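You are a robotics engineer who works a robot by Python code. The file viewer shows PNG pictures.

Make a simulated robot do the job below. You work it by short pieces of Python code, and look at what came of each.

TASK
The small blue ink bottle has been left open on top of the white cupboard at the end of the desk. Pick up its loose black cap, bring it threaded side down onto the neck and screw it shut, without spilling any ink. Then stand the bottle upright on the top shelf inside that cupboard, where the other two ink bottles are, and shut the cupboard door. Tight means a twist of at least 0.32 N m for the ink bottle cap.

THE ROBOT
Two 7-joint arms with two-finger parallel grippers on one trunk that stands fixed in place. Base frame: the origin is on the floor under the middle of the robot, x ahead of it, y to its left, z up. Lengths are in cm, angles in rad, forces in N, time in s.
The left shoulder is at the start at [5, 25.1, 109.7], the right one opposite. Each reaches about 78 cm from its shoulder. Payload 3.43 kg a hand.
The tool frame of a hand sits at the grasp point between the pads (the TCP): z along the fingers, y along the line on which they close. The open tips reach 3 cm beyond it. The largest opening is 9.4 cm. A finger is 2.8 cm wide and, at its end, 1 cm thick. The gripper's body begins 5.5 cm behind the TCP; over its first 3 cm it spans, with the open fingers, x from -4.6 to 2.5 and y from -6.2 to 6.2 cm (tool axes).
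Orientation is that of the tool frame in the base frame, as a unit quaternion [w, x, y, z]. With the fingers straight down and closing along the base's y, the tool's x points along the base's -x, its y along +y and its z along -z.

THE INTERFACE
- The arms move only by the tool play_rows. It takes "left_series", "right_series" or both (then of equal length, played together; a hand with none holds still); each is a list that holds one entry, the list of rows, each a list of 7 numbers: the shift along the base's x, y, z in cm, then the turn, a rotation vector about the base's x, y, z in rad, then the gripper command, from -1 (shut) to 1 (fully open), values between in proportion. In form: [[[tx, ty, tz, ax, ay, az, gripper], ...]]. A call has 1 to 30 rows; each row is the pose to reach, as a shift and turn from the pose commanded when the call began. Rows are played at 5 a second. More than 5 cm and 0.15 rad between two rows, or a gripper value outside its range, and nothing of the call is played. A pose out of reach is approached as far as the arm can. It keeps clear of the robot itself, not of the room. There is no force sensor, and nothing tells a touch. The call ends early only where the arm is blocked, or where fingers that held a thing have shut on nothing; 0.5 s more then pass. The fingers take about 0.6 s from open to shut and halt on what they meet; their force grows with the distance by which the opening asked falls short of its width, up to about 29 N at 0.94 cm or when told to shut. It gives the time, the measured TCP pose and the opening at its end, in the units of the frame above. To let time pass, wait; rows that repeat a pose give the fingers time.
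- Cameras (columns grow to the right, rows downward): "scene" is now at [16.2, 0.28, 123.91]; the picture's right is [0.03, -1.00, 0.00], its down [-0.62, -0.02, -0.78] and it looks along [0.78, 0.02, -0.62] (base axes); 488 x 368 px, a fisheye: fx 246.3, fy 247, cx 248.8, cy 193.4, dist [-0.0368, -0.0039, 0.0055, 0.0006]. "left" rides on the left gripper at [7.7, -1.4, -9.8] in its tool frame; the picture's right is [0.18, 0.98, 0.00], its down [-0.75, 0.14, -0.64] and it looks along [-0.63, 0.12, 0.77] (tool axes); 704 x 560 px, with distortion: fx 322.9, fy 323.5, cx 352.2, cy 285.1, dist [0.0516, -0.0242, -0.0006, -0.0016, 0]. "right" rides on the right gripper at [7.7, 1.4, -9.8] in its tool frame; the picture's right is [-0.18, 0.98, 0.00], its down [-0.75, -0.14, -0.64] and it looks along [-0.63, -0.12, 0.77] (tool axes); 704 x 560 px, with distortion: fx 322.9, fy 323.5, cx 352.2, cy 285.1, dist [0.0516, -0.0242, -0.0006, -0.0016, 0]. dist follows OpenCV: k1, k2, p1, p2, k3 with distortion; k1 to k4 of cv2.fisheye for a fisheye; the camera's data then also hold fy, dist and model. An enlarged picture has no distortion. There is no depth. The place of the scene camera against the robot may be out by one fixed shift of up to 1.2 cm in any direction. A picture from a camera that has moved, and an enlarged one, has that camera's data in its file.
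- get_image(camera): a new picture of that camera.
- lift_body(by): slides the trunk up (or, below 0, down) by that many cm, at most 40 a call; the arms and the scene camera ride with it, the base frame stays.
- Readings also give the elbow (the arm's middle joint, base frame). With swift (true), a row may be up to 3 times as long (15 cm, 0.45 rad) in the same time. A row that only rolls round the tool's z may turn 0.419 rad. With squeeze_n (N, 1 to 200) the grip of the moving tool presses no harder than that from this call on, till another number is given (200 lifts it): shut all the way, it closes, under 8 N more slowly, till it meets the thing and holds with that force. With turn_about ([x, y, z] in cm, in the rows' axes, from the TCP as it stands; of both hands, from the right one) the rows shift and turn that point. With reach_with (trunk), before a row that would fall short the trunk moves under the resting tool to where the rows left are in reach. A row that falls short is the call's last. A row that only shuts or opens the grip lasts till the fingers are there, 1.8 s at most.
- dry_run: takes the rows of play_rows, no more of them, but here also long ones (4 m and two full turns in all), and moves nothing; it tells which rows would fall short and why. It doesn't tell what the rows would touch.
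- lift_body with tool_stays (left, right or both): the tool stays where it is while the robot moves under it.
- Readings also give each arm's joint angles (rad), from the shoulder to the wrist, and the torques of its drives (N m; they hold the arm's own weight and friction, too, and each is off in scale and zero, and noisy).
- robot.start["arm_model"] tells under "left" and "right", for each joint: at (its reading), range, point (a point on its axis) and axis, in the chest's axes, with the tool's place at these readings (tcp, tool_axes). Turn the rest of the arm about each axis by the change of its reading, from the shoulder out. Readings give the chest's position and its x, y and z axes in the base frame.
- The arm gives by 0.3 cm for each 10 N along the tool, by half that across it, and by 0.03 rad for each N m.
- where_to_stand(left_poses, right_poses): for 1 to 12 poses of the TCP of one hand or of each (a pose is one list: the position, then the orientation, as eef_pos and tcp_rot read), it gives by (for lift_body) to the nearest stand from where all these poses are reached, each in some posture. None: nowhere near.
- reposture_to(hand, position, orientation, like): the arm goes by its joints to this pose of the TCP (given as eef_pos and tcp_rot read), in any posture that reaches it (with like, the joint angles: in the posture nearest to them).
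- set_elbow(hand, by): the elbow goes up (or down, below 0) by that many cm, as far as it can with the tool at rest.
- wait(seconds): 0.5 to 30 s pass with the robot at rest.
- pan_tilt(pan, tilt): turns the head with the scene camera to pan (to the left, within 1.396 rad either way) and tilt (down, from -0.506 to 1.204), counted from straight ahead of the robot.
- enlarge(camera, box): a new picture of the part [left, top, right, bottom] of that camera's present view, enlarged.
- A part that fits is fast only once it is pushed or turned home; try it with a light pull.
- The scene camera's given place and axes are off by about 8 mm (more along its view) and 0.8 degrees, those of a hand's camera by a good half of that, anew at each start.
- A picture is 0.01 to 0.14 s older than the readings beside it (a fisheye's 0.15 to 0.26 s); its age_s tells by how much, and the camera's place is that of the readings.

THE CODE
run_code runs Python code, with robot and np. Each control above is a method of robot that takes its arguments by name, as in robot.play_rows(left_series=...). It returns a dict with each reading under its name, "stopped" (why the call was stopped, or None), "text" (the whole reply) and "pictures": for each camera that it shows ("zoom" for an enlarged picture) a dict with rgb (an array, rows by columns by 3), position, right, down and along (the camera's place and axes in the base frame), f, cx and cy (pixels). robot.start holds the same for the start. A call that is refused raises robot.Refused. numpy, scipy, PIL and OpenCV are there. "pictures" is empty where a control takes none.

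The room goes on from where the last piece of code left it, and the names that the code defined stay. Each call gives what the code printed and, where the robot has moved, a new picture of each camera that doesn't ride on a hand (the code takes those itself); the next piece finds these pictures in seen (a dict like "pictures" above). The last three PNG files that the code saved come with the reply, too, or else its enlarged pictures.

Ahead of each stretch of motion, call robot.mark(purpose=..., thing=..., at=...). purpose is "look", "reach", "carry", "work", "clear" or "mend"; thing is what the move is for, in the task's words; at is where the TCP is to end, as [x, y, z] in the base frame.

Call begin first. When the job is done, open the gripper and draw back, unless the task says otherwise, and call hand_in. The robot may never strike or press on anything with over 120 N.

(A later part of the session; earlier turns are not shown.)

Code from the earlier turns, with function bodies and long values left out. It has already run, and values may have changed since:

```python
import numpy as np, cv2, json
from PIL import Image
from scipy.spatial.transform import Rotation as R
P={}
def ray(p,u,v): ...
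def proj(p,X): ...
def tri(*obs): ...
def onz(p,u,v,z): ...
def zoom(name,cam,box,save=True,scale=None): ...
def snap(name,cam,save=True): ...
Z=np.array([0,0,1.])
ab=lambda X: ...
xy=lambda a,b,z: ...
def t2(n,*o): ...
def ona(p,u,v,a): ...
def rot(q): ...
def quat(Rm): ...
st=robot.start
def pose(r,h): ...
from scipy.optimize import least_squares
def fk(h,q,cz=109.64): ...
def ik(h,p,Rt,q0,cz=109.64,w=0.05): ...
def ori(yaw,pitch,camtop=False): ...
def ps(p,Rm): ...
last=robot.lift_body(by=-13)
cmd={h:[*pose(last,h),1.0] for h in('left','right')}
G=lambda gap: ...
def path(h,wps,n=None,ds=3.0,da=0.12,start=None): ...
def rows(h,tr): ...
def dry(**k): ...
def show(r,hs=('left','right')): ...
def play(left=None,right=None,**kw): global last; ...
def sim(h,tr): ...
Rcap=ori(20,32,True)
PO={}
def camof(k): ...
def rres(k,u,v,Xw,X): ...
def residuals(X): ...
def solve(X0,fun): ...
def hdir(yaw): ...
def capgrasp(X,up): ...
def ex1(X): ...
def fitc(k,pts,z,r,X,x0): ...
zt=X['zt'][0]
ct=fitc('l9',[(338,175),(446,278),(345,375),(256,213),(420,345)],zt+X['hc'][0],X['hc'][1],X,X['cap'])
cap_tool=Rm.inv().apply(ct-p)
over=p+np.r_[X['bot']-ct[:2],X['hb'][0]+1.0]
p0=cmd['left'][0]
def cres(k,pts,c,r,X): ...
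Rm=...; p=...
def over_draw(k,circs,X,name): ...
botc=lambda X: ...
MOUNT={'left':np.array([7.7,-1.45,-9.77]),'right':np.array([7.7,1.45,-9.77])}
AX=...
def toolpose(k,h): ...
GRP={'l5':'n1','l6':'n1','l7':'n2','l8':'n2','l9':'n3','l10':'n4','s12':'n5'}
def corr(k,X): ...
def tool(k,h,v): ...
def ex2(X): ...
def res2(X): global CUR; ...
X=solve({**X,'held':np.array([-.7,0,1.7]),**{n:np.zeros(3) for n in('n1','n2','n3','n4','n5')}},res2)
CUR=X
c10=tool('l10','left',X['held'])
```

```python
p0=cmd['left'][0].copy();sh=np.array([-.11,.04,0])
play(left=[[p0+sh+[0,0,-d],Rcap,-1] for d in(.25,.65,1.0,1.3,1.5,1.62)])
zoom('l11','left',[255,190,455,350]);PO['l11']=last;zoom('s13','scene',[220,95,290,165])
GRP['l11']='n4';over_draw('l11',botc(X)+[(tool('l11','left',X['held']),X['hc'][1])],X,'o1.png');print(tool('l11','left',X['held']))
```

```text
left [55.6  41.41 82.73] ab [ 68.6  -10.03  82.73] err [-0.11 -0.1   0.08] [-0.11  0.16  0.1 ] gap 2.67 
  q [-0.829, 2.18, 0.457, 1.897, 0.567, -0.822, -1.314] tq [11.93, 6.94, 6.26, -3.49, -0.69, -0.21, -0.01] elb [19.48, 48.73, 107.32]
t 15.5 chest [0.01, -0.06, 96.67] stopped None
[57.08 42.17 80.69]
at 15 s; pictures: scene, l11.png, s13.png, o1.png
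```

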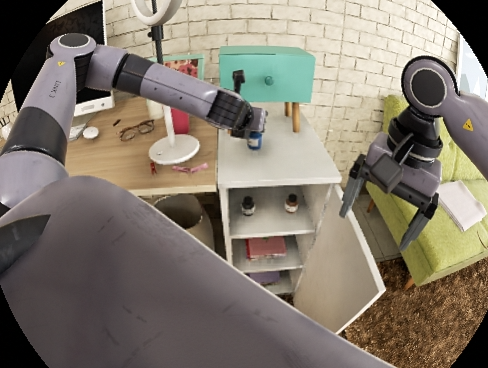

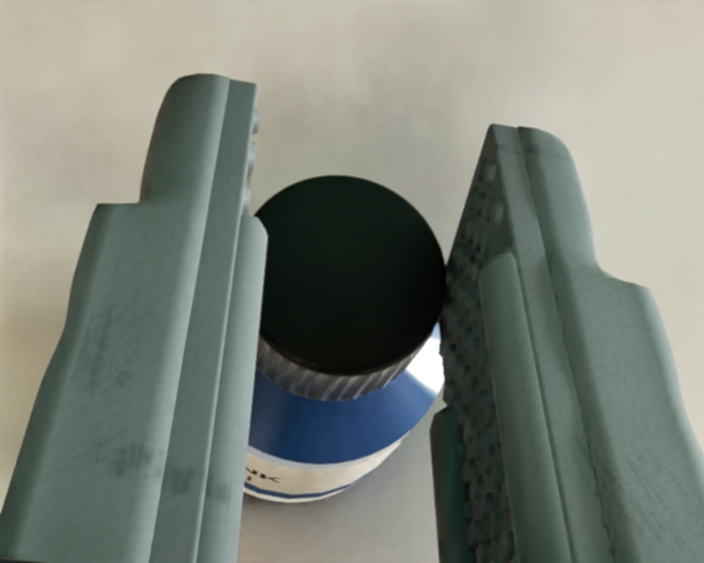

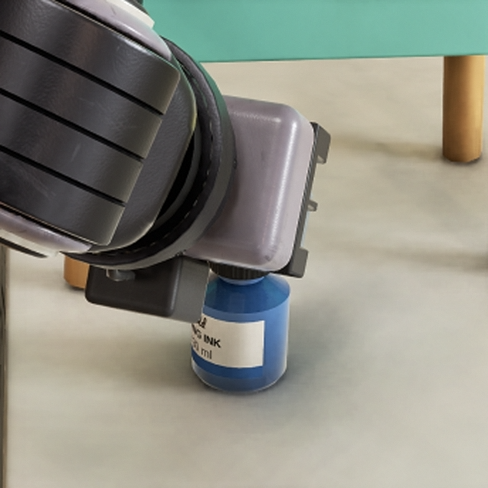

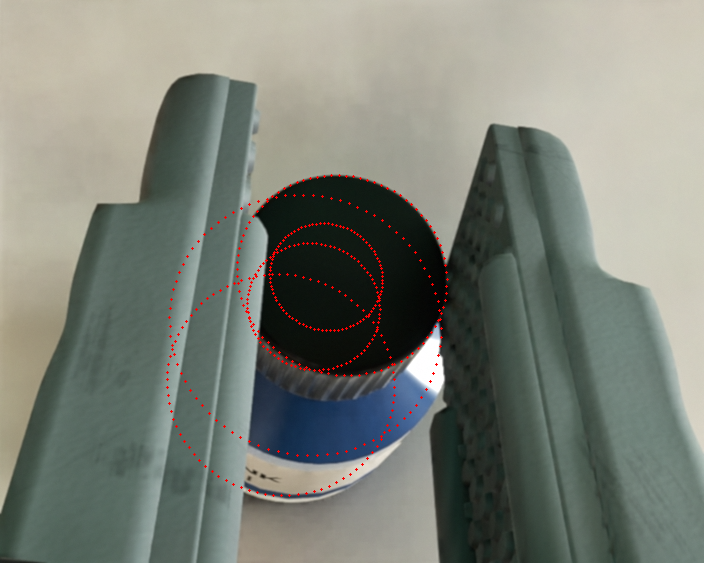

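```python
def turn(h,c,angs,dzs,g=-1):
    p0,R0,_=cmd[h];out=[]
    for a,dz in zip(angs,dzs):
        Q=R.from_rotvec([0,0,a]);out.append([c+Q.apply(p0-c)+[0,0,dz],Q*R0,g])
    return out
c=cmd['left'][0]+cmd['left'][1].apply(X['held'])
tr=turn('left',c,-np.radians([0,4,10,16,20]),[-.12,-.18,-.2,-.21,-.22])
robot.mark(purpose='work',thing='black cap',at=tr[-1][0].tolist())
play(left=tr)
zoom('l12','left',[255,190,455,350]);zoom('s14','scene',[220,95,290,165]);print(tool('l12','left',X['held']))
```

```text
left [55.56 41.84 82.54] ab [68.87 -9.7  82.54] err [-0.06 -0.23  0.11] [ 0.   -0.15  0.  ] gap 2.67 
  q [-0.703, 2.059, 0.305, 1.843, 0.489, -0.382, -1.557] tq [8.97, 8.51, 4.08, -2.52, -0.21, 0.09, -0.09] elb [15.54, 51.06, 106.67]
t 16.7 chest [-0.02, -0.08, 96.67] stopped None
[57.29 42.01 80.7 ]
at 17 s; pictures: scene, l12.png, s14.png
```

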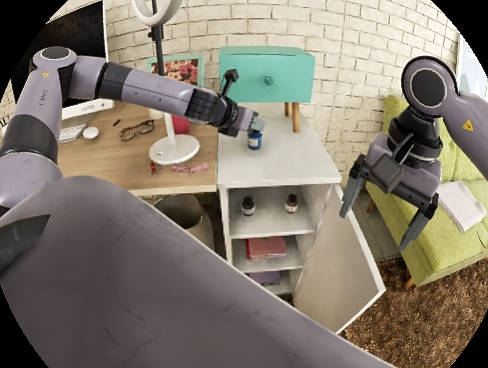

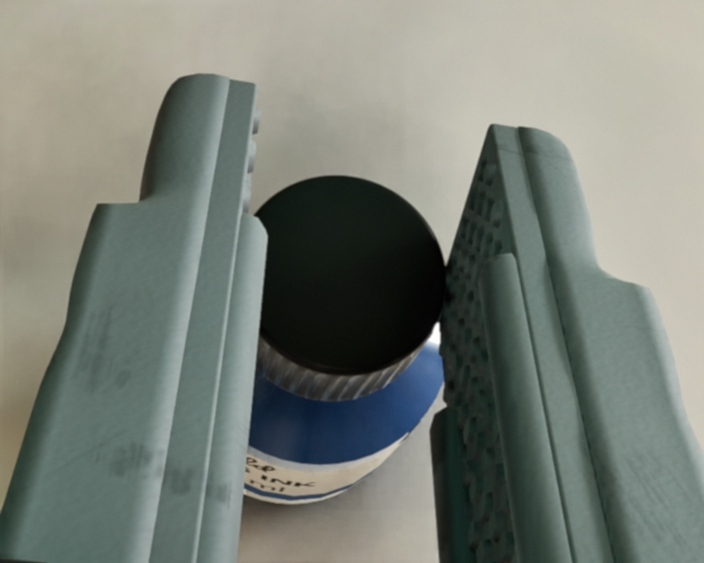

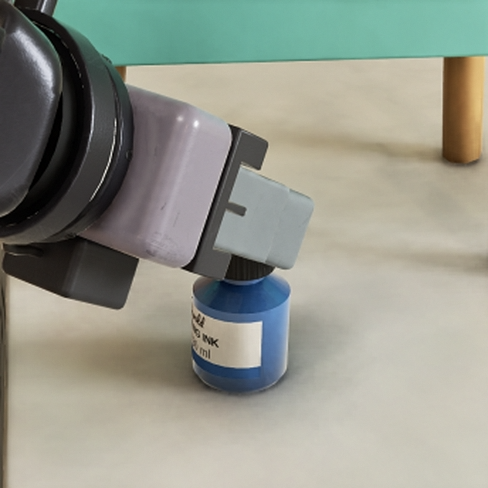

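```python
def intool(k,u,v,h,r,ax,val):
    p,Rm=pose(r,h);o,d=ray(corr(k,X),u,v);o=Rm.inv().apply(o-p);d=Rm.inv().apply(d);return (o+d*(val-o[ax])/d[ax]).round(2)
for u,v in[(124,309),(66,296),(3,268)]:print(intool('s14',u,v,'left',last,0,-4.6),intool('s14',u,v,'left',last,1,2.2))
for u,v in[(183,267),(222,280)]:print(intool('s14',u,v,'left',last,0,-2.5))
zt=X['zt'][0]
def fitb(b):
    return np.r_[cres('s14',[(192,292),(290.5,292)],np.r_[b,zt+X['hb'][1]],X['rb'][1],X)/.0007,cres('s14',[(238,394)],np.r_[b,zt+.05],X['rb'][1],X)/.001,
      cres('l12',[(310,465),(400,435),(255,448)],np.r_[b,zt+X['hb'][1]],X['rb'][1],X)/.005]
b=least_squares(fitb,X['bot']).x;print(b,X['bot'])
zoom('s15','scene',[180,60,280,160]);PO['s15']=last
```

```text
[-4.6   0.64 -4.63] [-4.36  2.2  -6.7 ]
[-4.6   0.83 -8.25] [-4.39  2.2  -9.94]
[-4.6  -2.06 -8.48] [ -4.     2.2  -13.31]
[-2.5   1.41 -3.1 ]
[-2.5   2.01 -1.28]
[57.26 42.17] [57.18 42.35]
at 17 s; pictures: s15.png
```

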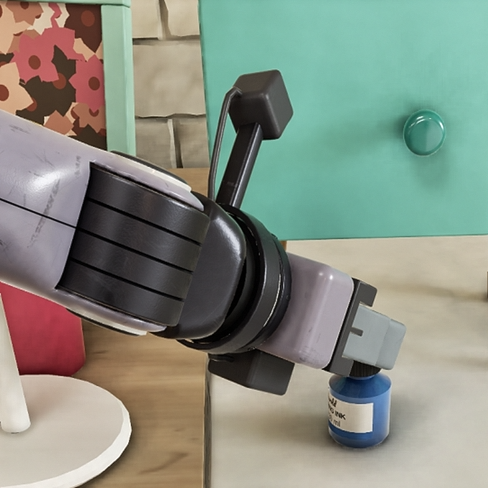

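```python
Rb=ori(13,15,True)
bg=np.r_[b,zt+3.15]-1.75*hdir(13)
robot.mark(purpose='reach',thing='blue ink bottle',at=bg.tolist())
p0,R0,_=cmd['left']
tr=[[p0,R0,G(6.2)]]+path('left',[(bg,Rb,G(6.2))],ds=1.3,da=.09,start=[p0,R0,G(6.2)])
play(left=tr)
zoom('l13','left',[235,150,475,370]);zoom('s16','scene',[205,100,285,180])
X['bot']=b;over_draw('l13',botc(X)[1::2]+[(np.r_[b,zt+6.2],X['hc'][1])],X,'o1.png')
```

```text
left [55.39 41.78 77.4 ] ab [68.71 -9.62 77.4 ] err [-0.16  0.   -0.24] [-0.28  0.01 -0.19] gap 6.25 
  q [-1.166, 2.075, 0.531, 1.883, -0.225, -0.925, -0.876] tq [12.05, 4.62, 6.43, -1.89, -0.7, -0.75, -0.02] elb [19.72, 50.61, 101.01]
t 19.0 chest [0.03, -0.06, 96.7] stopped None
at 19 s; pictures: scene, l13.png, s16.png, o1.png
```

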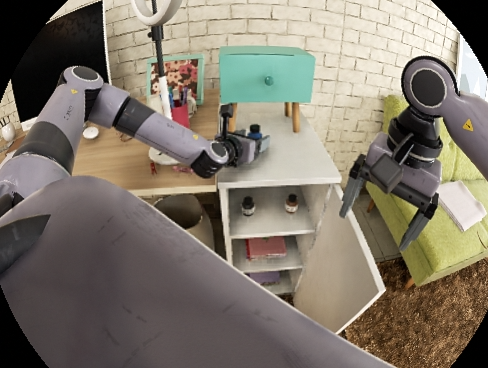

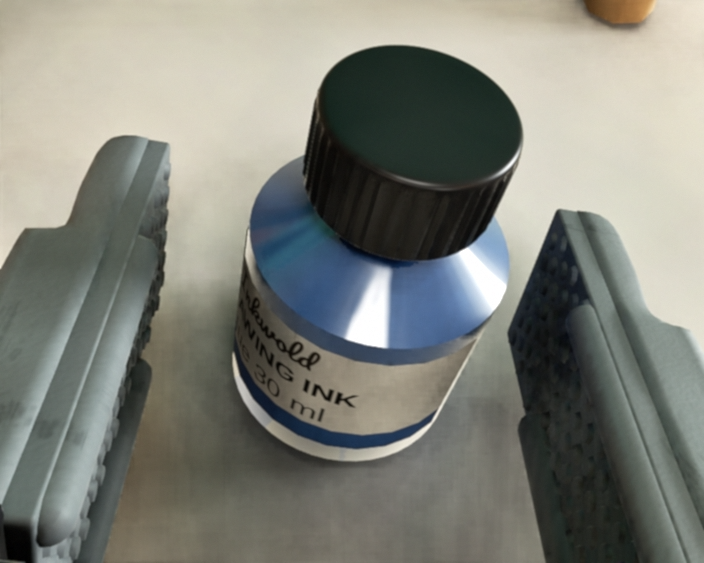

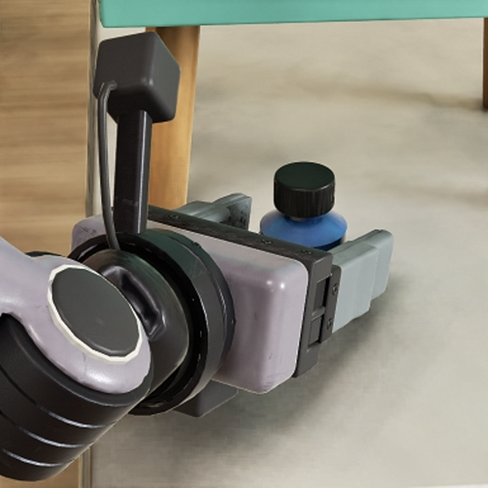

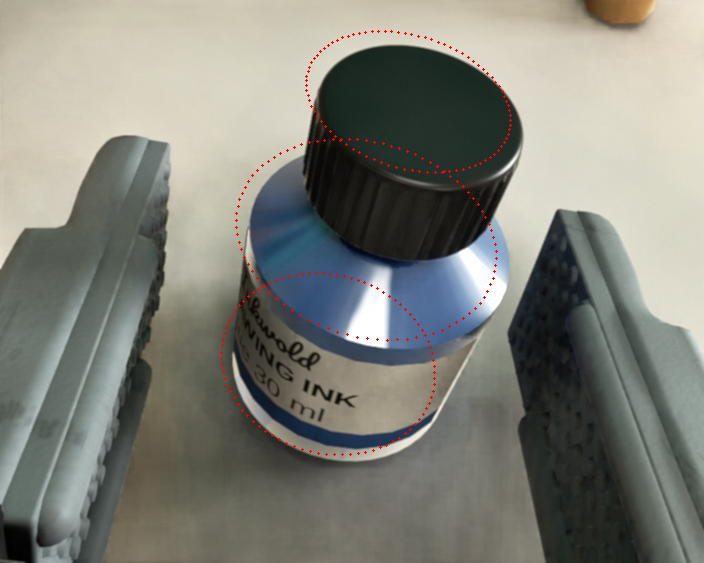

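```python
def fb(v):
    b=v[:2];z0=v[2]
    return np.r_[cres('l13',[(250,228),(509,268),(392,349)],np.r_[b,z0+X['hb'][1]],X['rb'][1],X),cres('l13',[(343,461),(232,360)],np.r_[b,z0+.1],X['rb'][1],X),
      cres('l13',[(400,45),(523,135),(440,189),(317,100)],np.r_[b,z0+v[3]],X['hc'][1],X),cres('l13',[(415,261)],np.r_[b,z0+v[4]],X['hc'][1],X)]/.002
s=least_squares(fb,[*b,zt,6.2,4.9]);print(s.x,s.fun)
p,Rm=toolpose('l13','left');base_tool=Rm.inv().apply(s.x[:3]-p);print(base_tool)
dy=float(np.clip(base_tool[1],-.3,.3))
tg=cmd['left'][0]+Rb.apply([0,dy,0])+[0,0,.05]
play(left=[[tg,Rb,G(5.2)],[tg,Rb,-1]],squeeze_n=200)
zoom('l14','left',[235,150,475,370]);zoom('s17','scene',[205,100,285,180]);r_botgrasp=last
```

```text
[57.17 41.95 74.51  6.08  4.72] [-1.02  0.07  0.57 -0.54 -0.52  0.64  0.15  0.39  1.42  0.  ]
[-2.43  0.2   2.57]
left [55.53 41.64 77.62] ab [68.71 -9.82 77.62] err [-0.07  0.06 -0.07] [ 0.1   0.14 -0.32] gap 3.96 
  q [-1.147, 2.098, 0.501, 1.883, -0.22, -0.934, -0.86] tq [12.39, 3.8, 6.21, -1.51, -0.64, -0.72, -0.01] elb [19.98, 50.48, 101.66]
t 20.1 chest [-0.01, 0.01, 96.81] stopped None
at 20 s; pictures: scene, l14.png, s17.png
```

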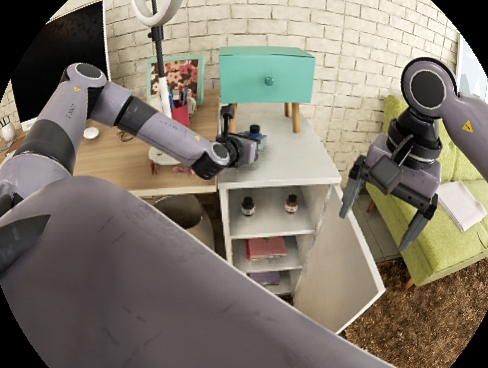

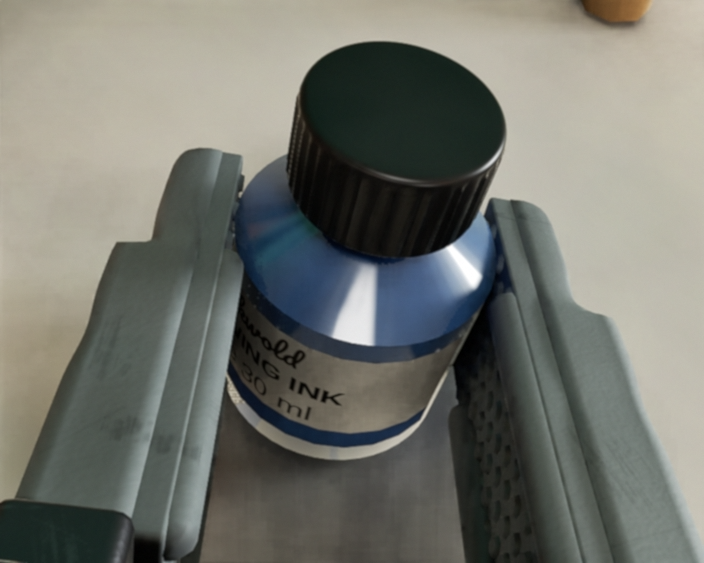

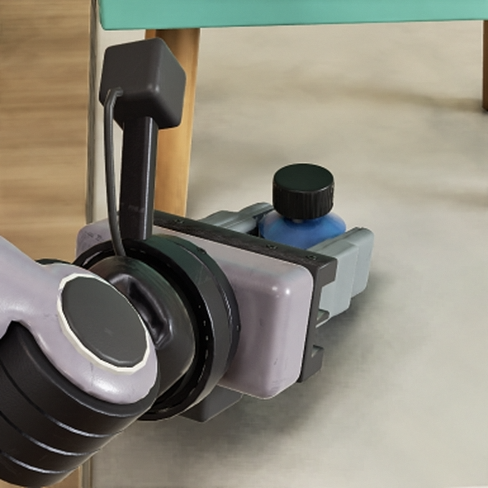

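```python
base_tool=np.array([-2.5,0,2.55]);up_tool=Rb.inv().apply(Z)
B=np.array([45,9,79.]);RLs=ori(-40,15,True)
L=lambda base,Rm:np.array(base,float)-Rm.apply(base_tool)
b0=cmd['left'][0]+Rb.apply(base_tool);print(b0)
R1_=ori(8,15,True)
trl=path('left',[(L(b0+[-.7,-2,3.5],R1_),R1_,-1),(L(B,RLs),RLs,-1)],ds=2.2)
RR0=ori(-85,90)
n=len(trl)
trr=path('right',[(B+[0,0,12.5],RR0,G(5.0))],n=n)
print(n);r=dry(left=trl,right=trr)
if 'every row' in r['text']:
    robot.mark(purpose='carry',thing='blue ink bottle',at=trl[-1][0].tolist())
    play(left=trl,right=trr)
    zoom('r3','right',[250,180,460,350]);snap('L4','left');zoom('s18','scene',[300,110,440,250])
```

```text
[57.37 41.99 74.62]
18
every row is in reach
left [43.55 10.02 82.07] ab [ 37.88 -23.71  82.07] err [-0.06 -0.15 -0.  ] [ 0.16  0.25 -0.04] gap 3.96 
  q [-1.094, 2.433, 0.607, 2.34, -0.487, -0.834, -0.857] tq [12.55, 1.43, 5.3, -0.63, -0.73, -0.75, 0.01] elb [26.22, 43.62, 105.72]
right [44.91  9.08 91.31] ab [ 38.18 -25.34  91.31] err [-0.09  0.08 -0.19] [-0.32 -0.18 -0.06] gap 5.09 
  q [1.838, -0.239, -1.459, 0.911, -1.396, 1.77, -0.478] tq [10.83, 1.53, 4.5, -1.53, -0.21, 0.07, -0.17] elb [32.28, -16.12, 104.29]
t 24.2 chest [0.01, 0.01, 96.63] stopped None
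at 24 s; pictures: scene, r3.png, L4.png, s18.png
```

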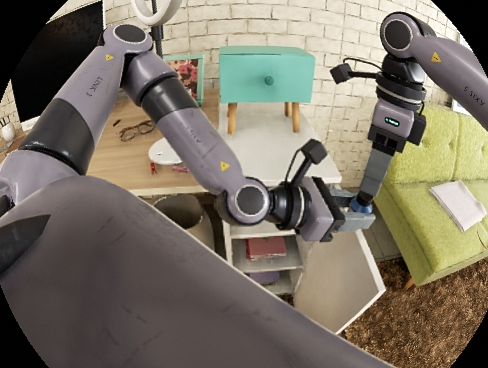

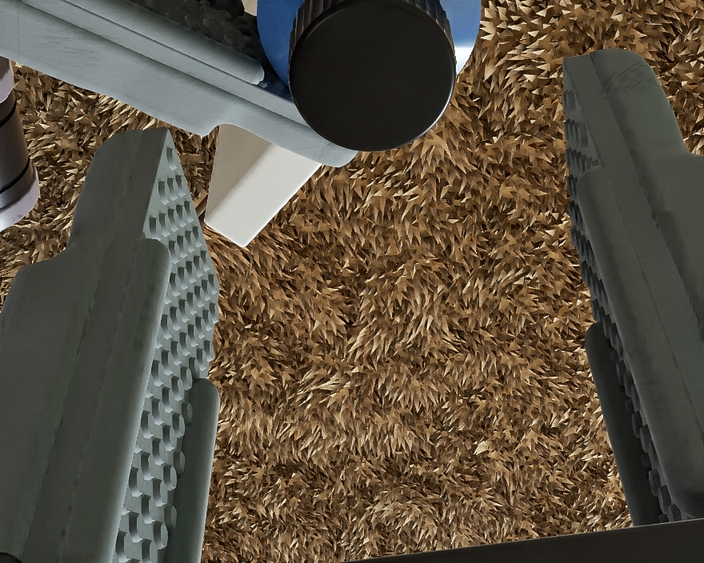

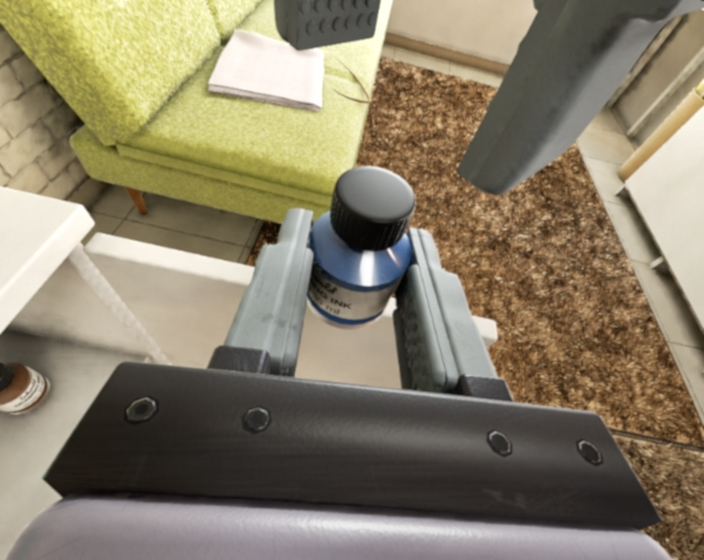

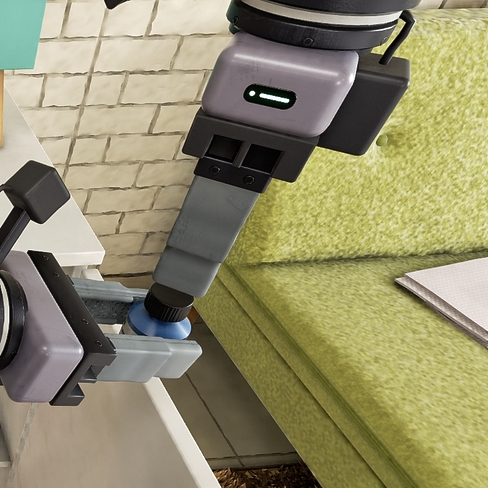

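```python
zoom('r4','right',[280,130,440,260]);zoom('l15','left',[260,0,560,300])
def fr(v): return np.r_[cres('r3',[(289,75),(372,151),(455,72),(372,-3),(313,128),(432,127)],v,X['hc'][1],X)/.002]
s=least_squares(fr,[45,9,85.1]);print('cap by right',s.x,s.fun)
pr,Rr=toolpose('r3','right');print(pr,'cap - tips',s.x-(pr+Rr.apply([0,0,3])))
for u,v,sx,sy in[(168,127,1,-1),(219,288,-1,-1),(563,58,1,1)]:
    print((u,v),proj(corr('r3',X),tool('r3','right',[sx*1.365,sy*(5.09/2+.087),2.965])))
for sx in(1,-1):
  for sy in(1,-1): print(sx,sy,proj(corr('l15',X),tool('r3','right',[sx*1.365,sy*(5.09/2+.087),2.965])))
pl,Rl=toolpose('l15','left');ctl=pl+Rl.apply(base_tool+6.08*up_tool);print(ctl,proj(corr('l15',X),ctl),proj(corr('r4',X),ctl))
```

```text
cap by right [44.79  9.01 85.11] [ 0.13  0.08 -0.18  0.03 -0.27  0.21]
[44.77  9.06 91.27] cap - tips [ 0.02 -0.03 -3.17]
(168, 127) [[165.32 124.97]]
(219, 288) [[217.35 285.82]]
(563, 58) [[561.26  57.66]]
1 1 [[140.18 102.41]]
1 -1 [[445.54 331.51]]
-1 1 [[284.51  76.47]]
-1 -1 [[569.41 261.37]]
[44.94  8.98 85.12] [[287.37 363.33]] [[369.23 318.61]]
at 24 s; pictures: r4.png, l15.png
```

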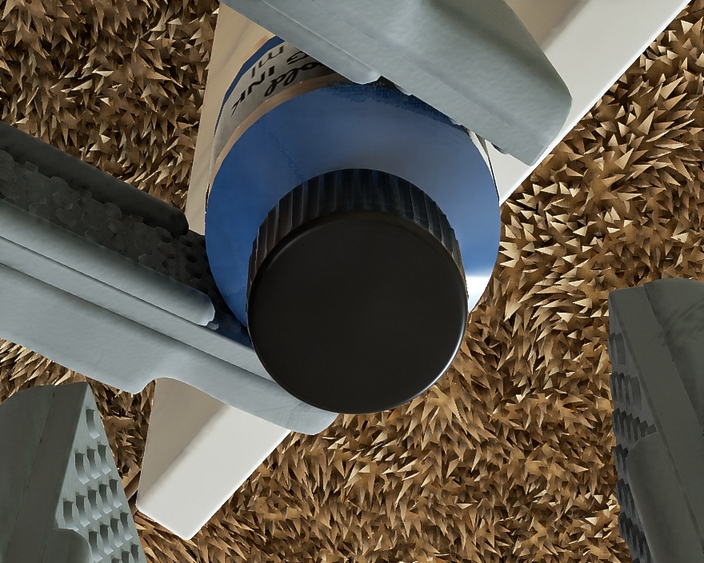

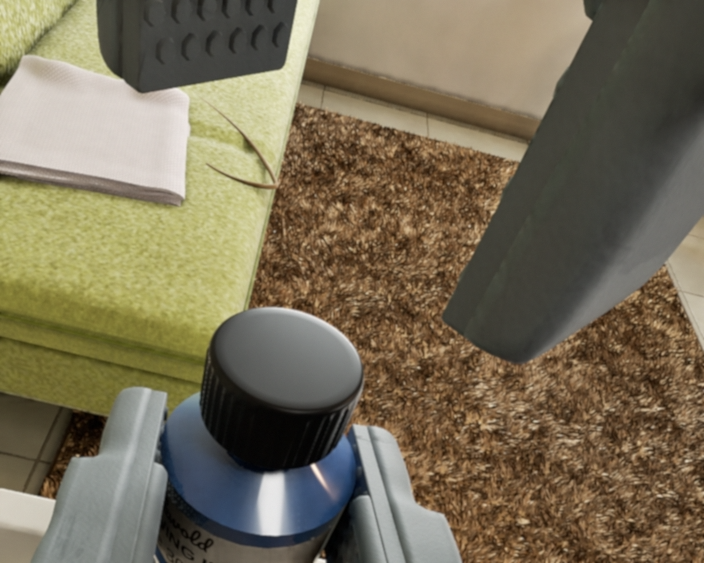

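```python
p0=cmd['right'][0].copy();tg=p0+[.05,-.02,-4.3]
tr=path('right',[(tg,RR0,G(4.0))],ds=1.5)+[[tg,RR0,-1]]
r=dry(right=tr+[[tg,R.from_rotvec([0,0,-a])*RR0,-1] for a in np.linspace(.3,3.3,11)])
if 'every row' in r['text']:
    robot.mark(purpose='reach',thing='black cap',at=tg.tolist())
    play(right=tr,squeeze_n=20);show(last,['left'])
    zoom('l16','left',[235,120,495,370]);zoom('r5','right',[250,180,460,350])
```

```text
every row is in reach
right [44.95  9.13 87.1 ] ab [ 38.24 -25.33  87.1 ] err [-0.1   0.15 -0.1 ] [-0.08 -0.08 -0.06] gap 2.67 
  q [1.759, -0.209, -1.501, 0.991, -1.431, 1.696, -0.442] tq [11.49, 1.01, 5.15, -0.79, -0.21, 0.0, -0.06] elb [32.72, -16.91, 102.27]
t 26.8 chest [-0.0, 0.01, 96.63] stopped None
left [43.56 10.03 82.05] ab [ 37.89 -23.71  82.05] err [-0.05 -0.14 -0.02] [ 0.11  0.1  -0.05] gap 3.96 
  q [-1.096, 2.433, 0.607, 2.34, -0.489, -0.838, -0.857] tq [12.12, 1.53, 5.79, -0.05, -0.7, -0.73, -0.01] elb [26.22, 43.62, 105.72]
t 26.8 chest [-0.0, 0.01, 96.63] stopped None
at 27 s; pictures: scene, l16.png, r5.png
```

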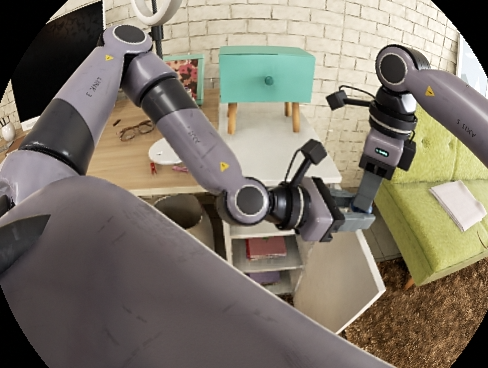

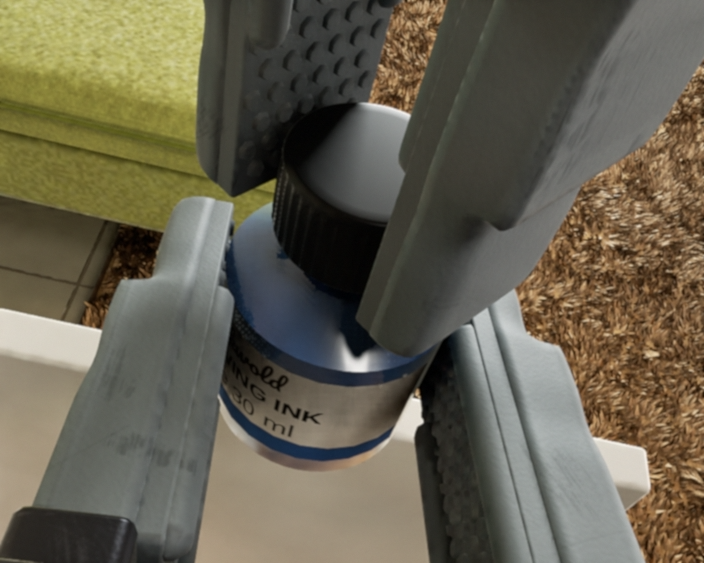

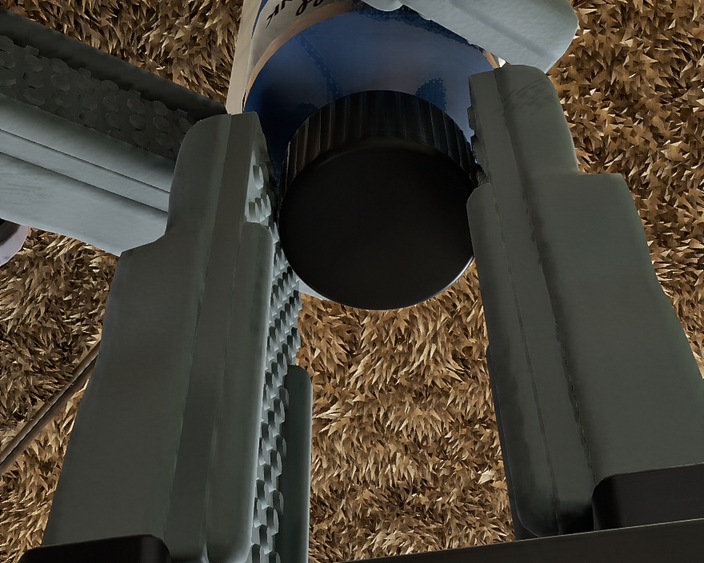

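```python
def twist(a,dz,step=.3):
    n=max(2,int(np.ceil(abs(a)/step))+1);v=np.ones(n);v[0]=v[-1]=.5;u=np.cumsum(v)/v.sum()
    return turn('right',cmd['right'][0],-a*u,dz*u,cmd['right'][2])
robot.mark(purpose='work',thing='black cap',at=(cmd['right'][0]-[0,0,.18]).tolist())
play(right=twist(3.25,-.18));show(last,['left'])
zoom('l17','left',[235,120,495,370]);zoom('r6','right',[250,180,460,350])
```

```text
right [45.04  9.11 86.91] ab [ 38.29 -25.41  86.91] err [-0.01  0.13 -0.11] [-0.08  0.41  0.08] gap 2.67 
  q [1.84, -0.209, -1.644, 0.986, -1.274, 1.613, 2.78] tq [11.75, 1.87, 4.73, -2.81, -0.4, -0.05, -0.07] elb [32.87, -17.31, 104.12]
t 29.6 chest [-0.0, 0.01, 96.63] stopped None
left [43.65 10.25 82.06] ab [ 38.11 -23.62  82.06] err [ 0.04  0.08 -0.01] [0.24 0.39 0.11] gap 3.96 
  q [-1.093, 2.435, 0.607, 2.339, -0.485, -0.833, -0.855] tq [12.19, 1.96, 5.51, 0.74, -0.72, -0.44, -0.07] elb [26.22, 43.62, 105.72]
t 29.6 chest [-0.0, 0.01, 96.63] stopped None
at 30 s; pictures: scene, l17.png, r6.png
```

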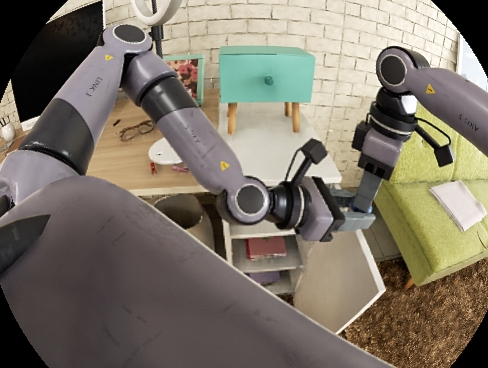

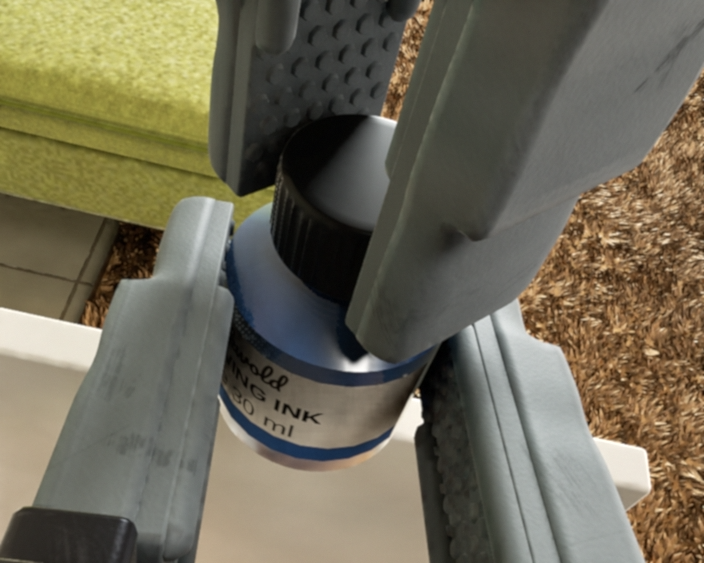

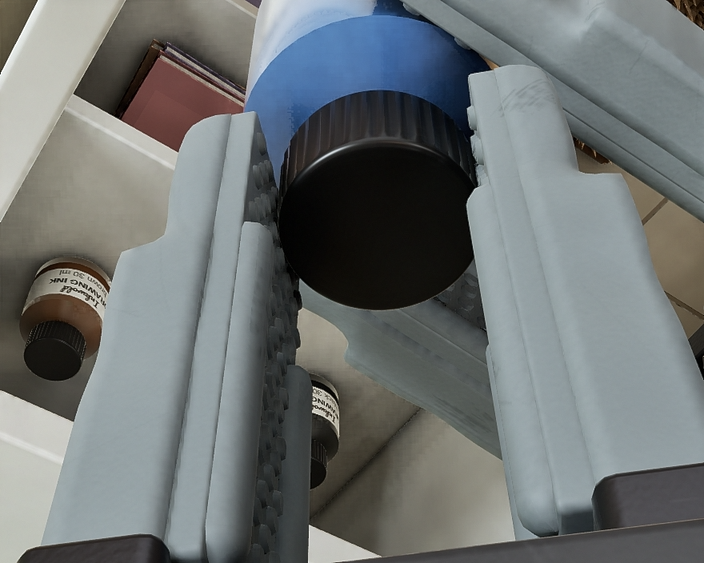

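```python
p0,R0,_=cmd['right']
back=twist(-3.25,0,.38)
tr=[[p0,R0,G(4.2)]]+[[p,Rm,G(4.2)] for p,Rm,g in back]+[[p0,back[-1][1],-1]]
play(right=tr);tq0=last['right_joint torques'][6]
zoom('r7','right',[250,180,460,350],False)
tot=0
for a in(1.2,.6,.6,.5,.35):
    play(right=twist(a,-.035*a));tot+=a;print('TOT',tot,'left tq',last['left_joint torques'])
    if last['stopped'] or abs(last['right_joint torques'][6]+.1)>.15: break
zoom('l18','left',[235,120,495,370]);zoom('r8','right',[250,180,460,350])
```

```text
right [45.08  9.12 86.92] ab [ 38.33 -25.43  86.92] err [ 0.03  0.14 -0.1 ] [-0.01  0.16  0.11] gap 2.62 
  q [1.758, -0.208, -1.506, 0.988, -1.428, 1.693, -0.452] tq [11.63, 1.65, 4.76, -1.76, -0.57, -0.18, -0.14] elb [33.12, -17.1, 102.15]
t 34.2 chest [-0.0, 0.01, 96.63] stopped None
right [45.06  9.15 86.88] ab [ 38.33 -25.39  86.88] err [ 0.01  0.17 -0.1 ] [ 0.   -0.    0.24] gap 2.69 
  q [1.784, -0.208, -1.55, 0.993, -1.386, 1.665, 0.749] tq [11.62, 1.86, 4.44, -1.34, -0.38, 0.35, 0.23] elb [33.09, -17.09, 102.84]
t 35.7 chest [-0.0, 0.01, 96.63] stopped None
TOT 1.2 left tq [11.68, 0.45, 5.53, -0.77, -0.49, -1.21, 0.06]
at 36 s; pictures: scene, l18.png, r8.png
```

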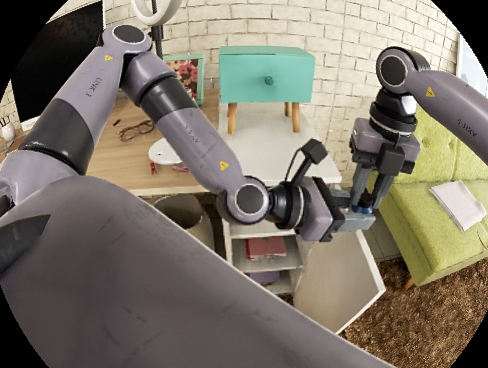

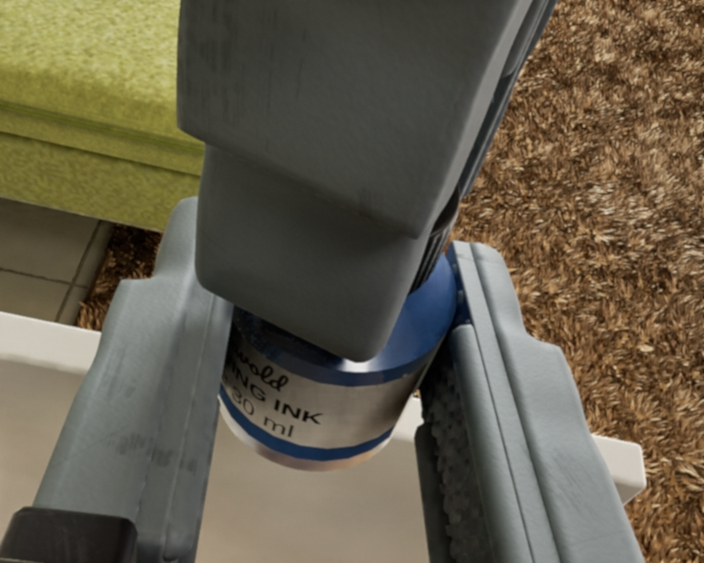

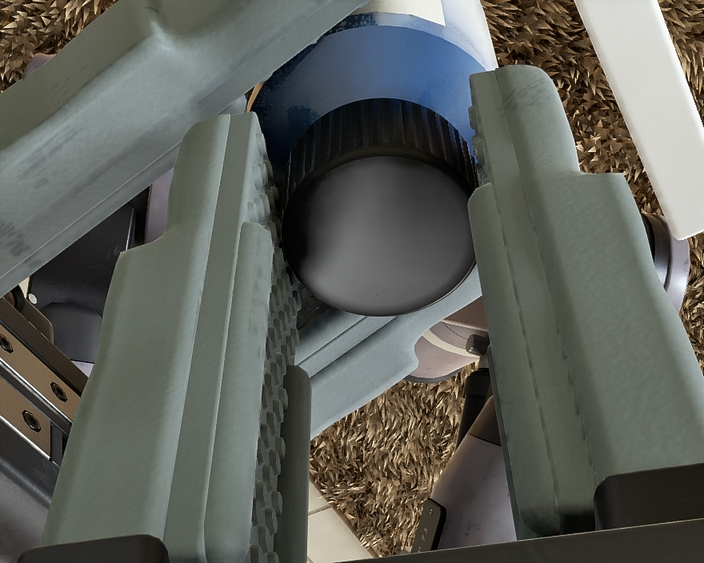

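```python
def tqs(n=6):
    a=[robot.get_image(camera='scene') for _ in range(n)]
    try: return np.array([r['right_joint torques'][6] for r in a]),np.mean([r['left_joint torques'] for r in a],0)
    except Exception as e: return a[0].keys()
print(tqs())
play(right=twist(.16,0),squeeze_n=27);print(tqs())
zoom('l19','left',[235,120,495,370]);zoom('r9','right',[250,180,460,350])
```

```text
dict_keys(['stopped', 'text', 'taken', 'pictures'])
right [45.02  9.11 86.91] ab [ 38.28 -25.39  86.91] err [-0.03  0.13 -0.07] [-0.23 -0.03  0.98] gap 2.64 
  q [1.787, -0.208, -1.557, 0.993, -1.377, 1.665, 0.897] tq [11.99, 1.87, 5.48, -2.24, -0.3, -0.04, 0.34] elb [33.03, -16.8, 102.85]
t 36.5 chest [-0.0, 0.01, 96.63] stopped None
dict_keys(['stopped', 'text', 'taken', 'pictures'])
at 37 s; pictures: scene, l19.png, r9.png
```

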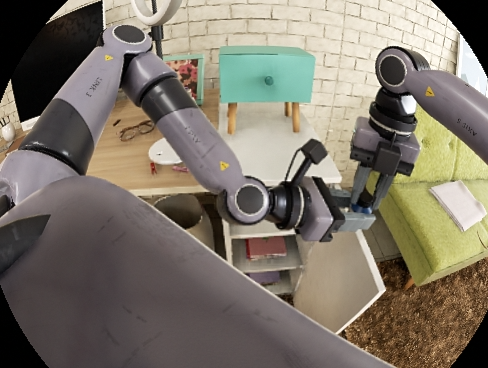

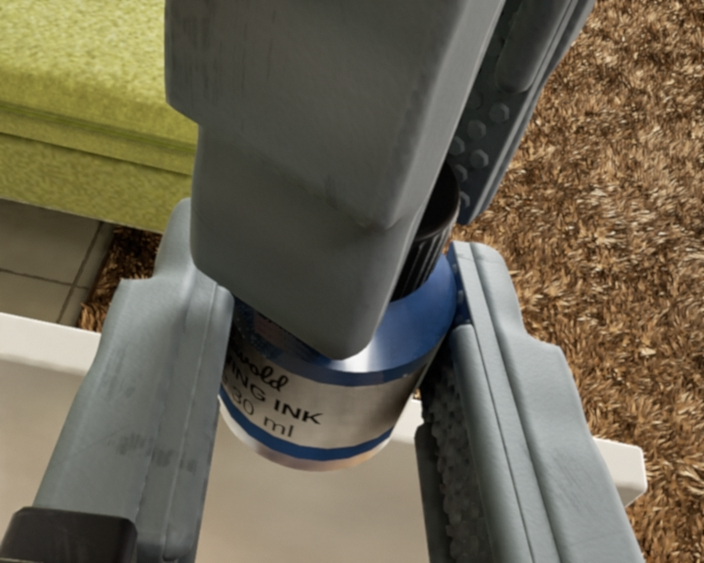

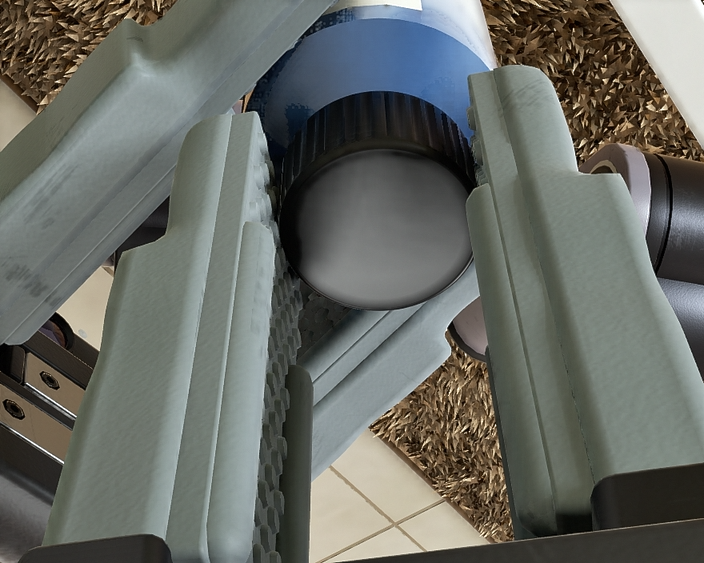

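```python
zoom('r10','right',[320,195,410,265]);
play(right=twist(.09,0),squeeze_n=200);show(last,['left'])
zoom('r11','right',[320,195,410,265]);zoom('l20','left',[235,120,495,370])
```

```text
right [45.05  9.11 86.91] ab [ 38.3  -25.41  86.91] err [-0.    0.13 -0.07] [-0.23 -0.02  0.82] gap 2.63 
  q [1.789, -0.208, -1.56, 0.991, -1.374, 1.663, 0.986] tq [12.5, 2.12, 5.44, -1.59, -0.06, 0.06, 0.37] elb [33.03, -16.8, 102.85]
t 37.3 chest [0.01, 0.01, 96.63] stopped None
left [43.59 10.16 82.1 ] ab [ 38.01 -23.64  82.1 ] err [-0.02 -0.01  0.03] [ 0.06 -0.03 -0.65] gap 3.96 
  q [-1.096, 2.429, 0.607, 2.339, -0.499, -0.827, -0.853] tq [11.21, 0.61, 4.48, -0.97, -0.24, -0.85, 0.05] elb [26.55, 43.65, 105.89]
t 37.3 chest [0.01, 0.01, 96.63] stopped None
at 37 s; pictures: scene, r10.png, r11.png, l20.png
```

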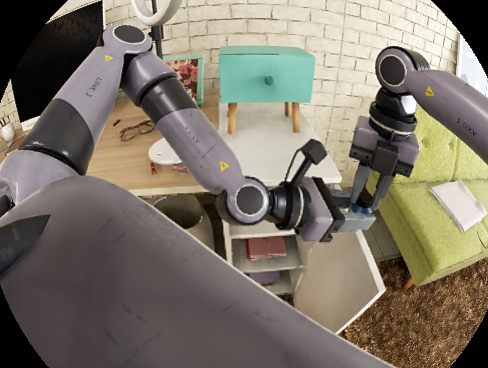

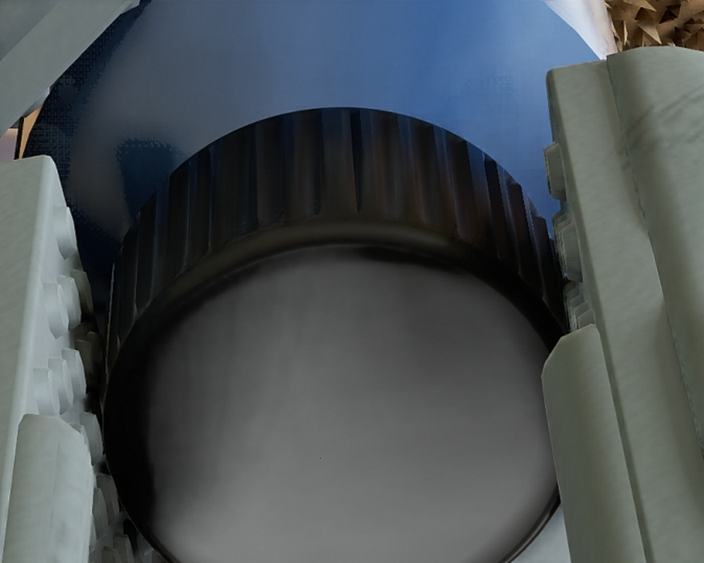

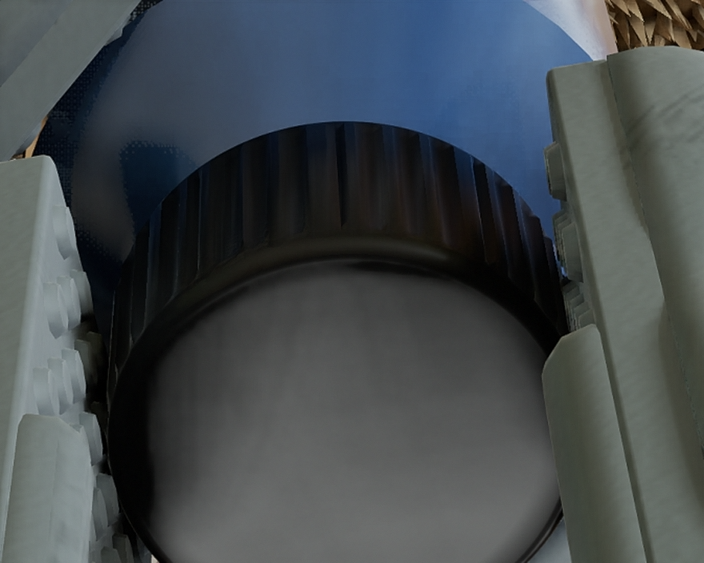

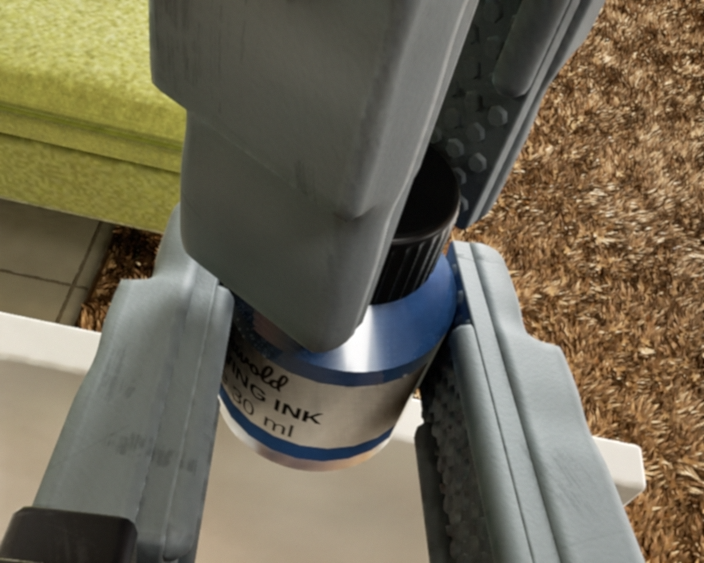

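```python
def t3(n,*o):
    Xw,e=tri(*[(corr(k,X),u,v) for k,u,v in o]);print(n,Xw,ab(Xw),e);return Xw
t3('shelf FL',('s7',66,376),('s10',42,335),('r2',445,90),('s2',226,246),('R1',646,60))
t3('black cap',('s7',124,256),('s10',111,195),('s2',231,143),('R1',668,166))
t3('brown cap',('s7',268,247),('s10',282,186),('s2',327,85),('r6',52,357))
t3('top FR',('s7',428,210),('s10',486,106),('L4',82,205))
t3('door hinge outer top',('s7',419,234),('s10',472,138),('L4',96,233))
t3('door end outer top',('s9',396,296),('r4',190,540),('l16',647,448))
t3('door end inner top',('s9',377,297),('r4',138,513),('l16',650,481))
for k,u,v in[('s7',28,237),('s7',428,210),('L3',586,356),('L3',530,376),('L4',82,205),('L4',0,300)]: print('top',ab(onz(corr(k,X),u,v,74.5)))
print('under top',ona(corr('s10',X),240,122,55.7),ona(corr('s10',X),240,143,55.7))
for zs in(53,53.5,54): print(zs,[ab(onz(corr(k,X),u,v,zs)) for k,u,v in[('s10',42,335),('s10',372,314),('R1',646,60),('R1',505,190),('l2',208,437),('l2',410,279),('L1',244,212),('L1',300,176)]])
zoom('l21','left',[0,180,220,480]);snap('R2','right')
```

```text
shelf FL [43.15 39.45 50.97] [58.41 -2.62 50.97] [0.15, 0.24, 0.12, 0.12, 0.35]
black cap [53.43 41.22 57.67] [66.93 -8.63 57.67] [0.09, 0.17, 0.09, 0.2]
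brown cap [64.27 31.87 56.61] [ 67.98 -22.91  56.61] [0.17, 0.2, 0.14, 0.12]
top FR [59.62 17.42 75.75] [ 54.48 -29.84  75.75] [0.16, 0.06, 0.12]
door hinge outer top [59.72 17.57 73.14] [ 54.65 -29.8   73.14] [0.04, 0.08, 0.11]
door end outer top [40.09 -2.86 72.51] [ 26.33 -30.37  72.51] [0.13, 0.11, 0.04]
door end inner top [39.08 -1.79 72.62] [ 26.37 -28.9   72.62] [0.03, 0.12, 0.13]
top [55.39 -0.69 74.5 ]
top [ 55.76 -30.49  74.5 ]
top [ 55.73 -30.6   74.5 ]
top [ 55.85 -27.08  74.5 ]
top [ 55.54 -30.89  74.5 ]
top [ 55.28 -23.6   74.5 ]
under top [ 55.7  -15.54  74.34] [ 55.7  -15.7   72.66]
53 [array([57.16, -2.68, 53.  ]), array([ 57.23, -28.22,  53.  ]), array([56.64, -3.28, 53.  ]), array([ 56.05, -21.89,  53.  ]), array([ 58.46, -20.07,  53.  ]), array([58.12, -3.6 , 53.  ]), array([ 56.99, -14.37,  53.  ]), array([57.53, -3.24, 53.  ])]
53.5 [array([56.77, -2.69, 53.5 ]), array([ 56.84, -28.01,  53.5 ]), array([56.31, -3.44, 53.5 ]), array([ 55.72, -21.85,  53.5 ]), array([ 58.36, -19.78,  53.5 ]), array([58.02, -3.46, 53.5 ]), array([ 56.88, -14.07,  53.5 ]), array([57.42, -3.05, 53.5 ])]
54 [array([56.38, -2.72, 54.  ]), array([ 56.46, -27.8 ,  54.  ]), array([55.97, -3.61, 54.  ]), array([ 55.39, -21.8 ,  54.  ]), array([ 58.27, -19.5 ,  54.  ]), array([57.92, -3.32, 54.  ]), array([ 56.77, -13.78,  54.  ]), array([57.3 , -2.88, 54.  ])]
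at 37 s; pictures: l21.png, R2.png
```

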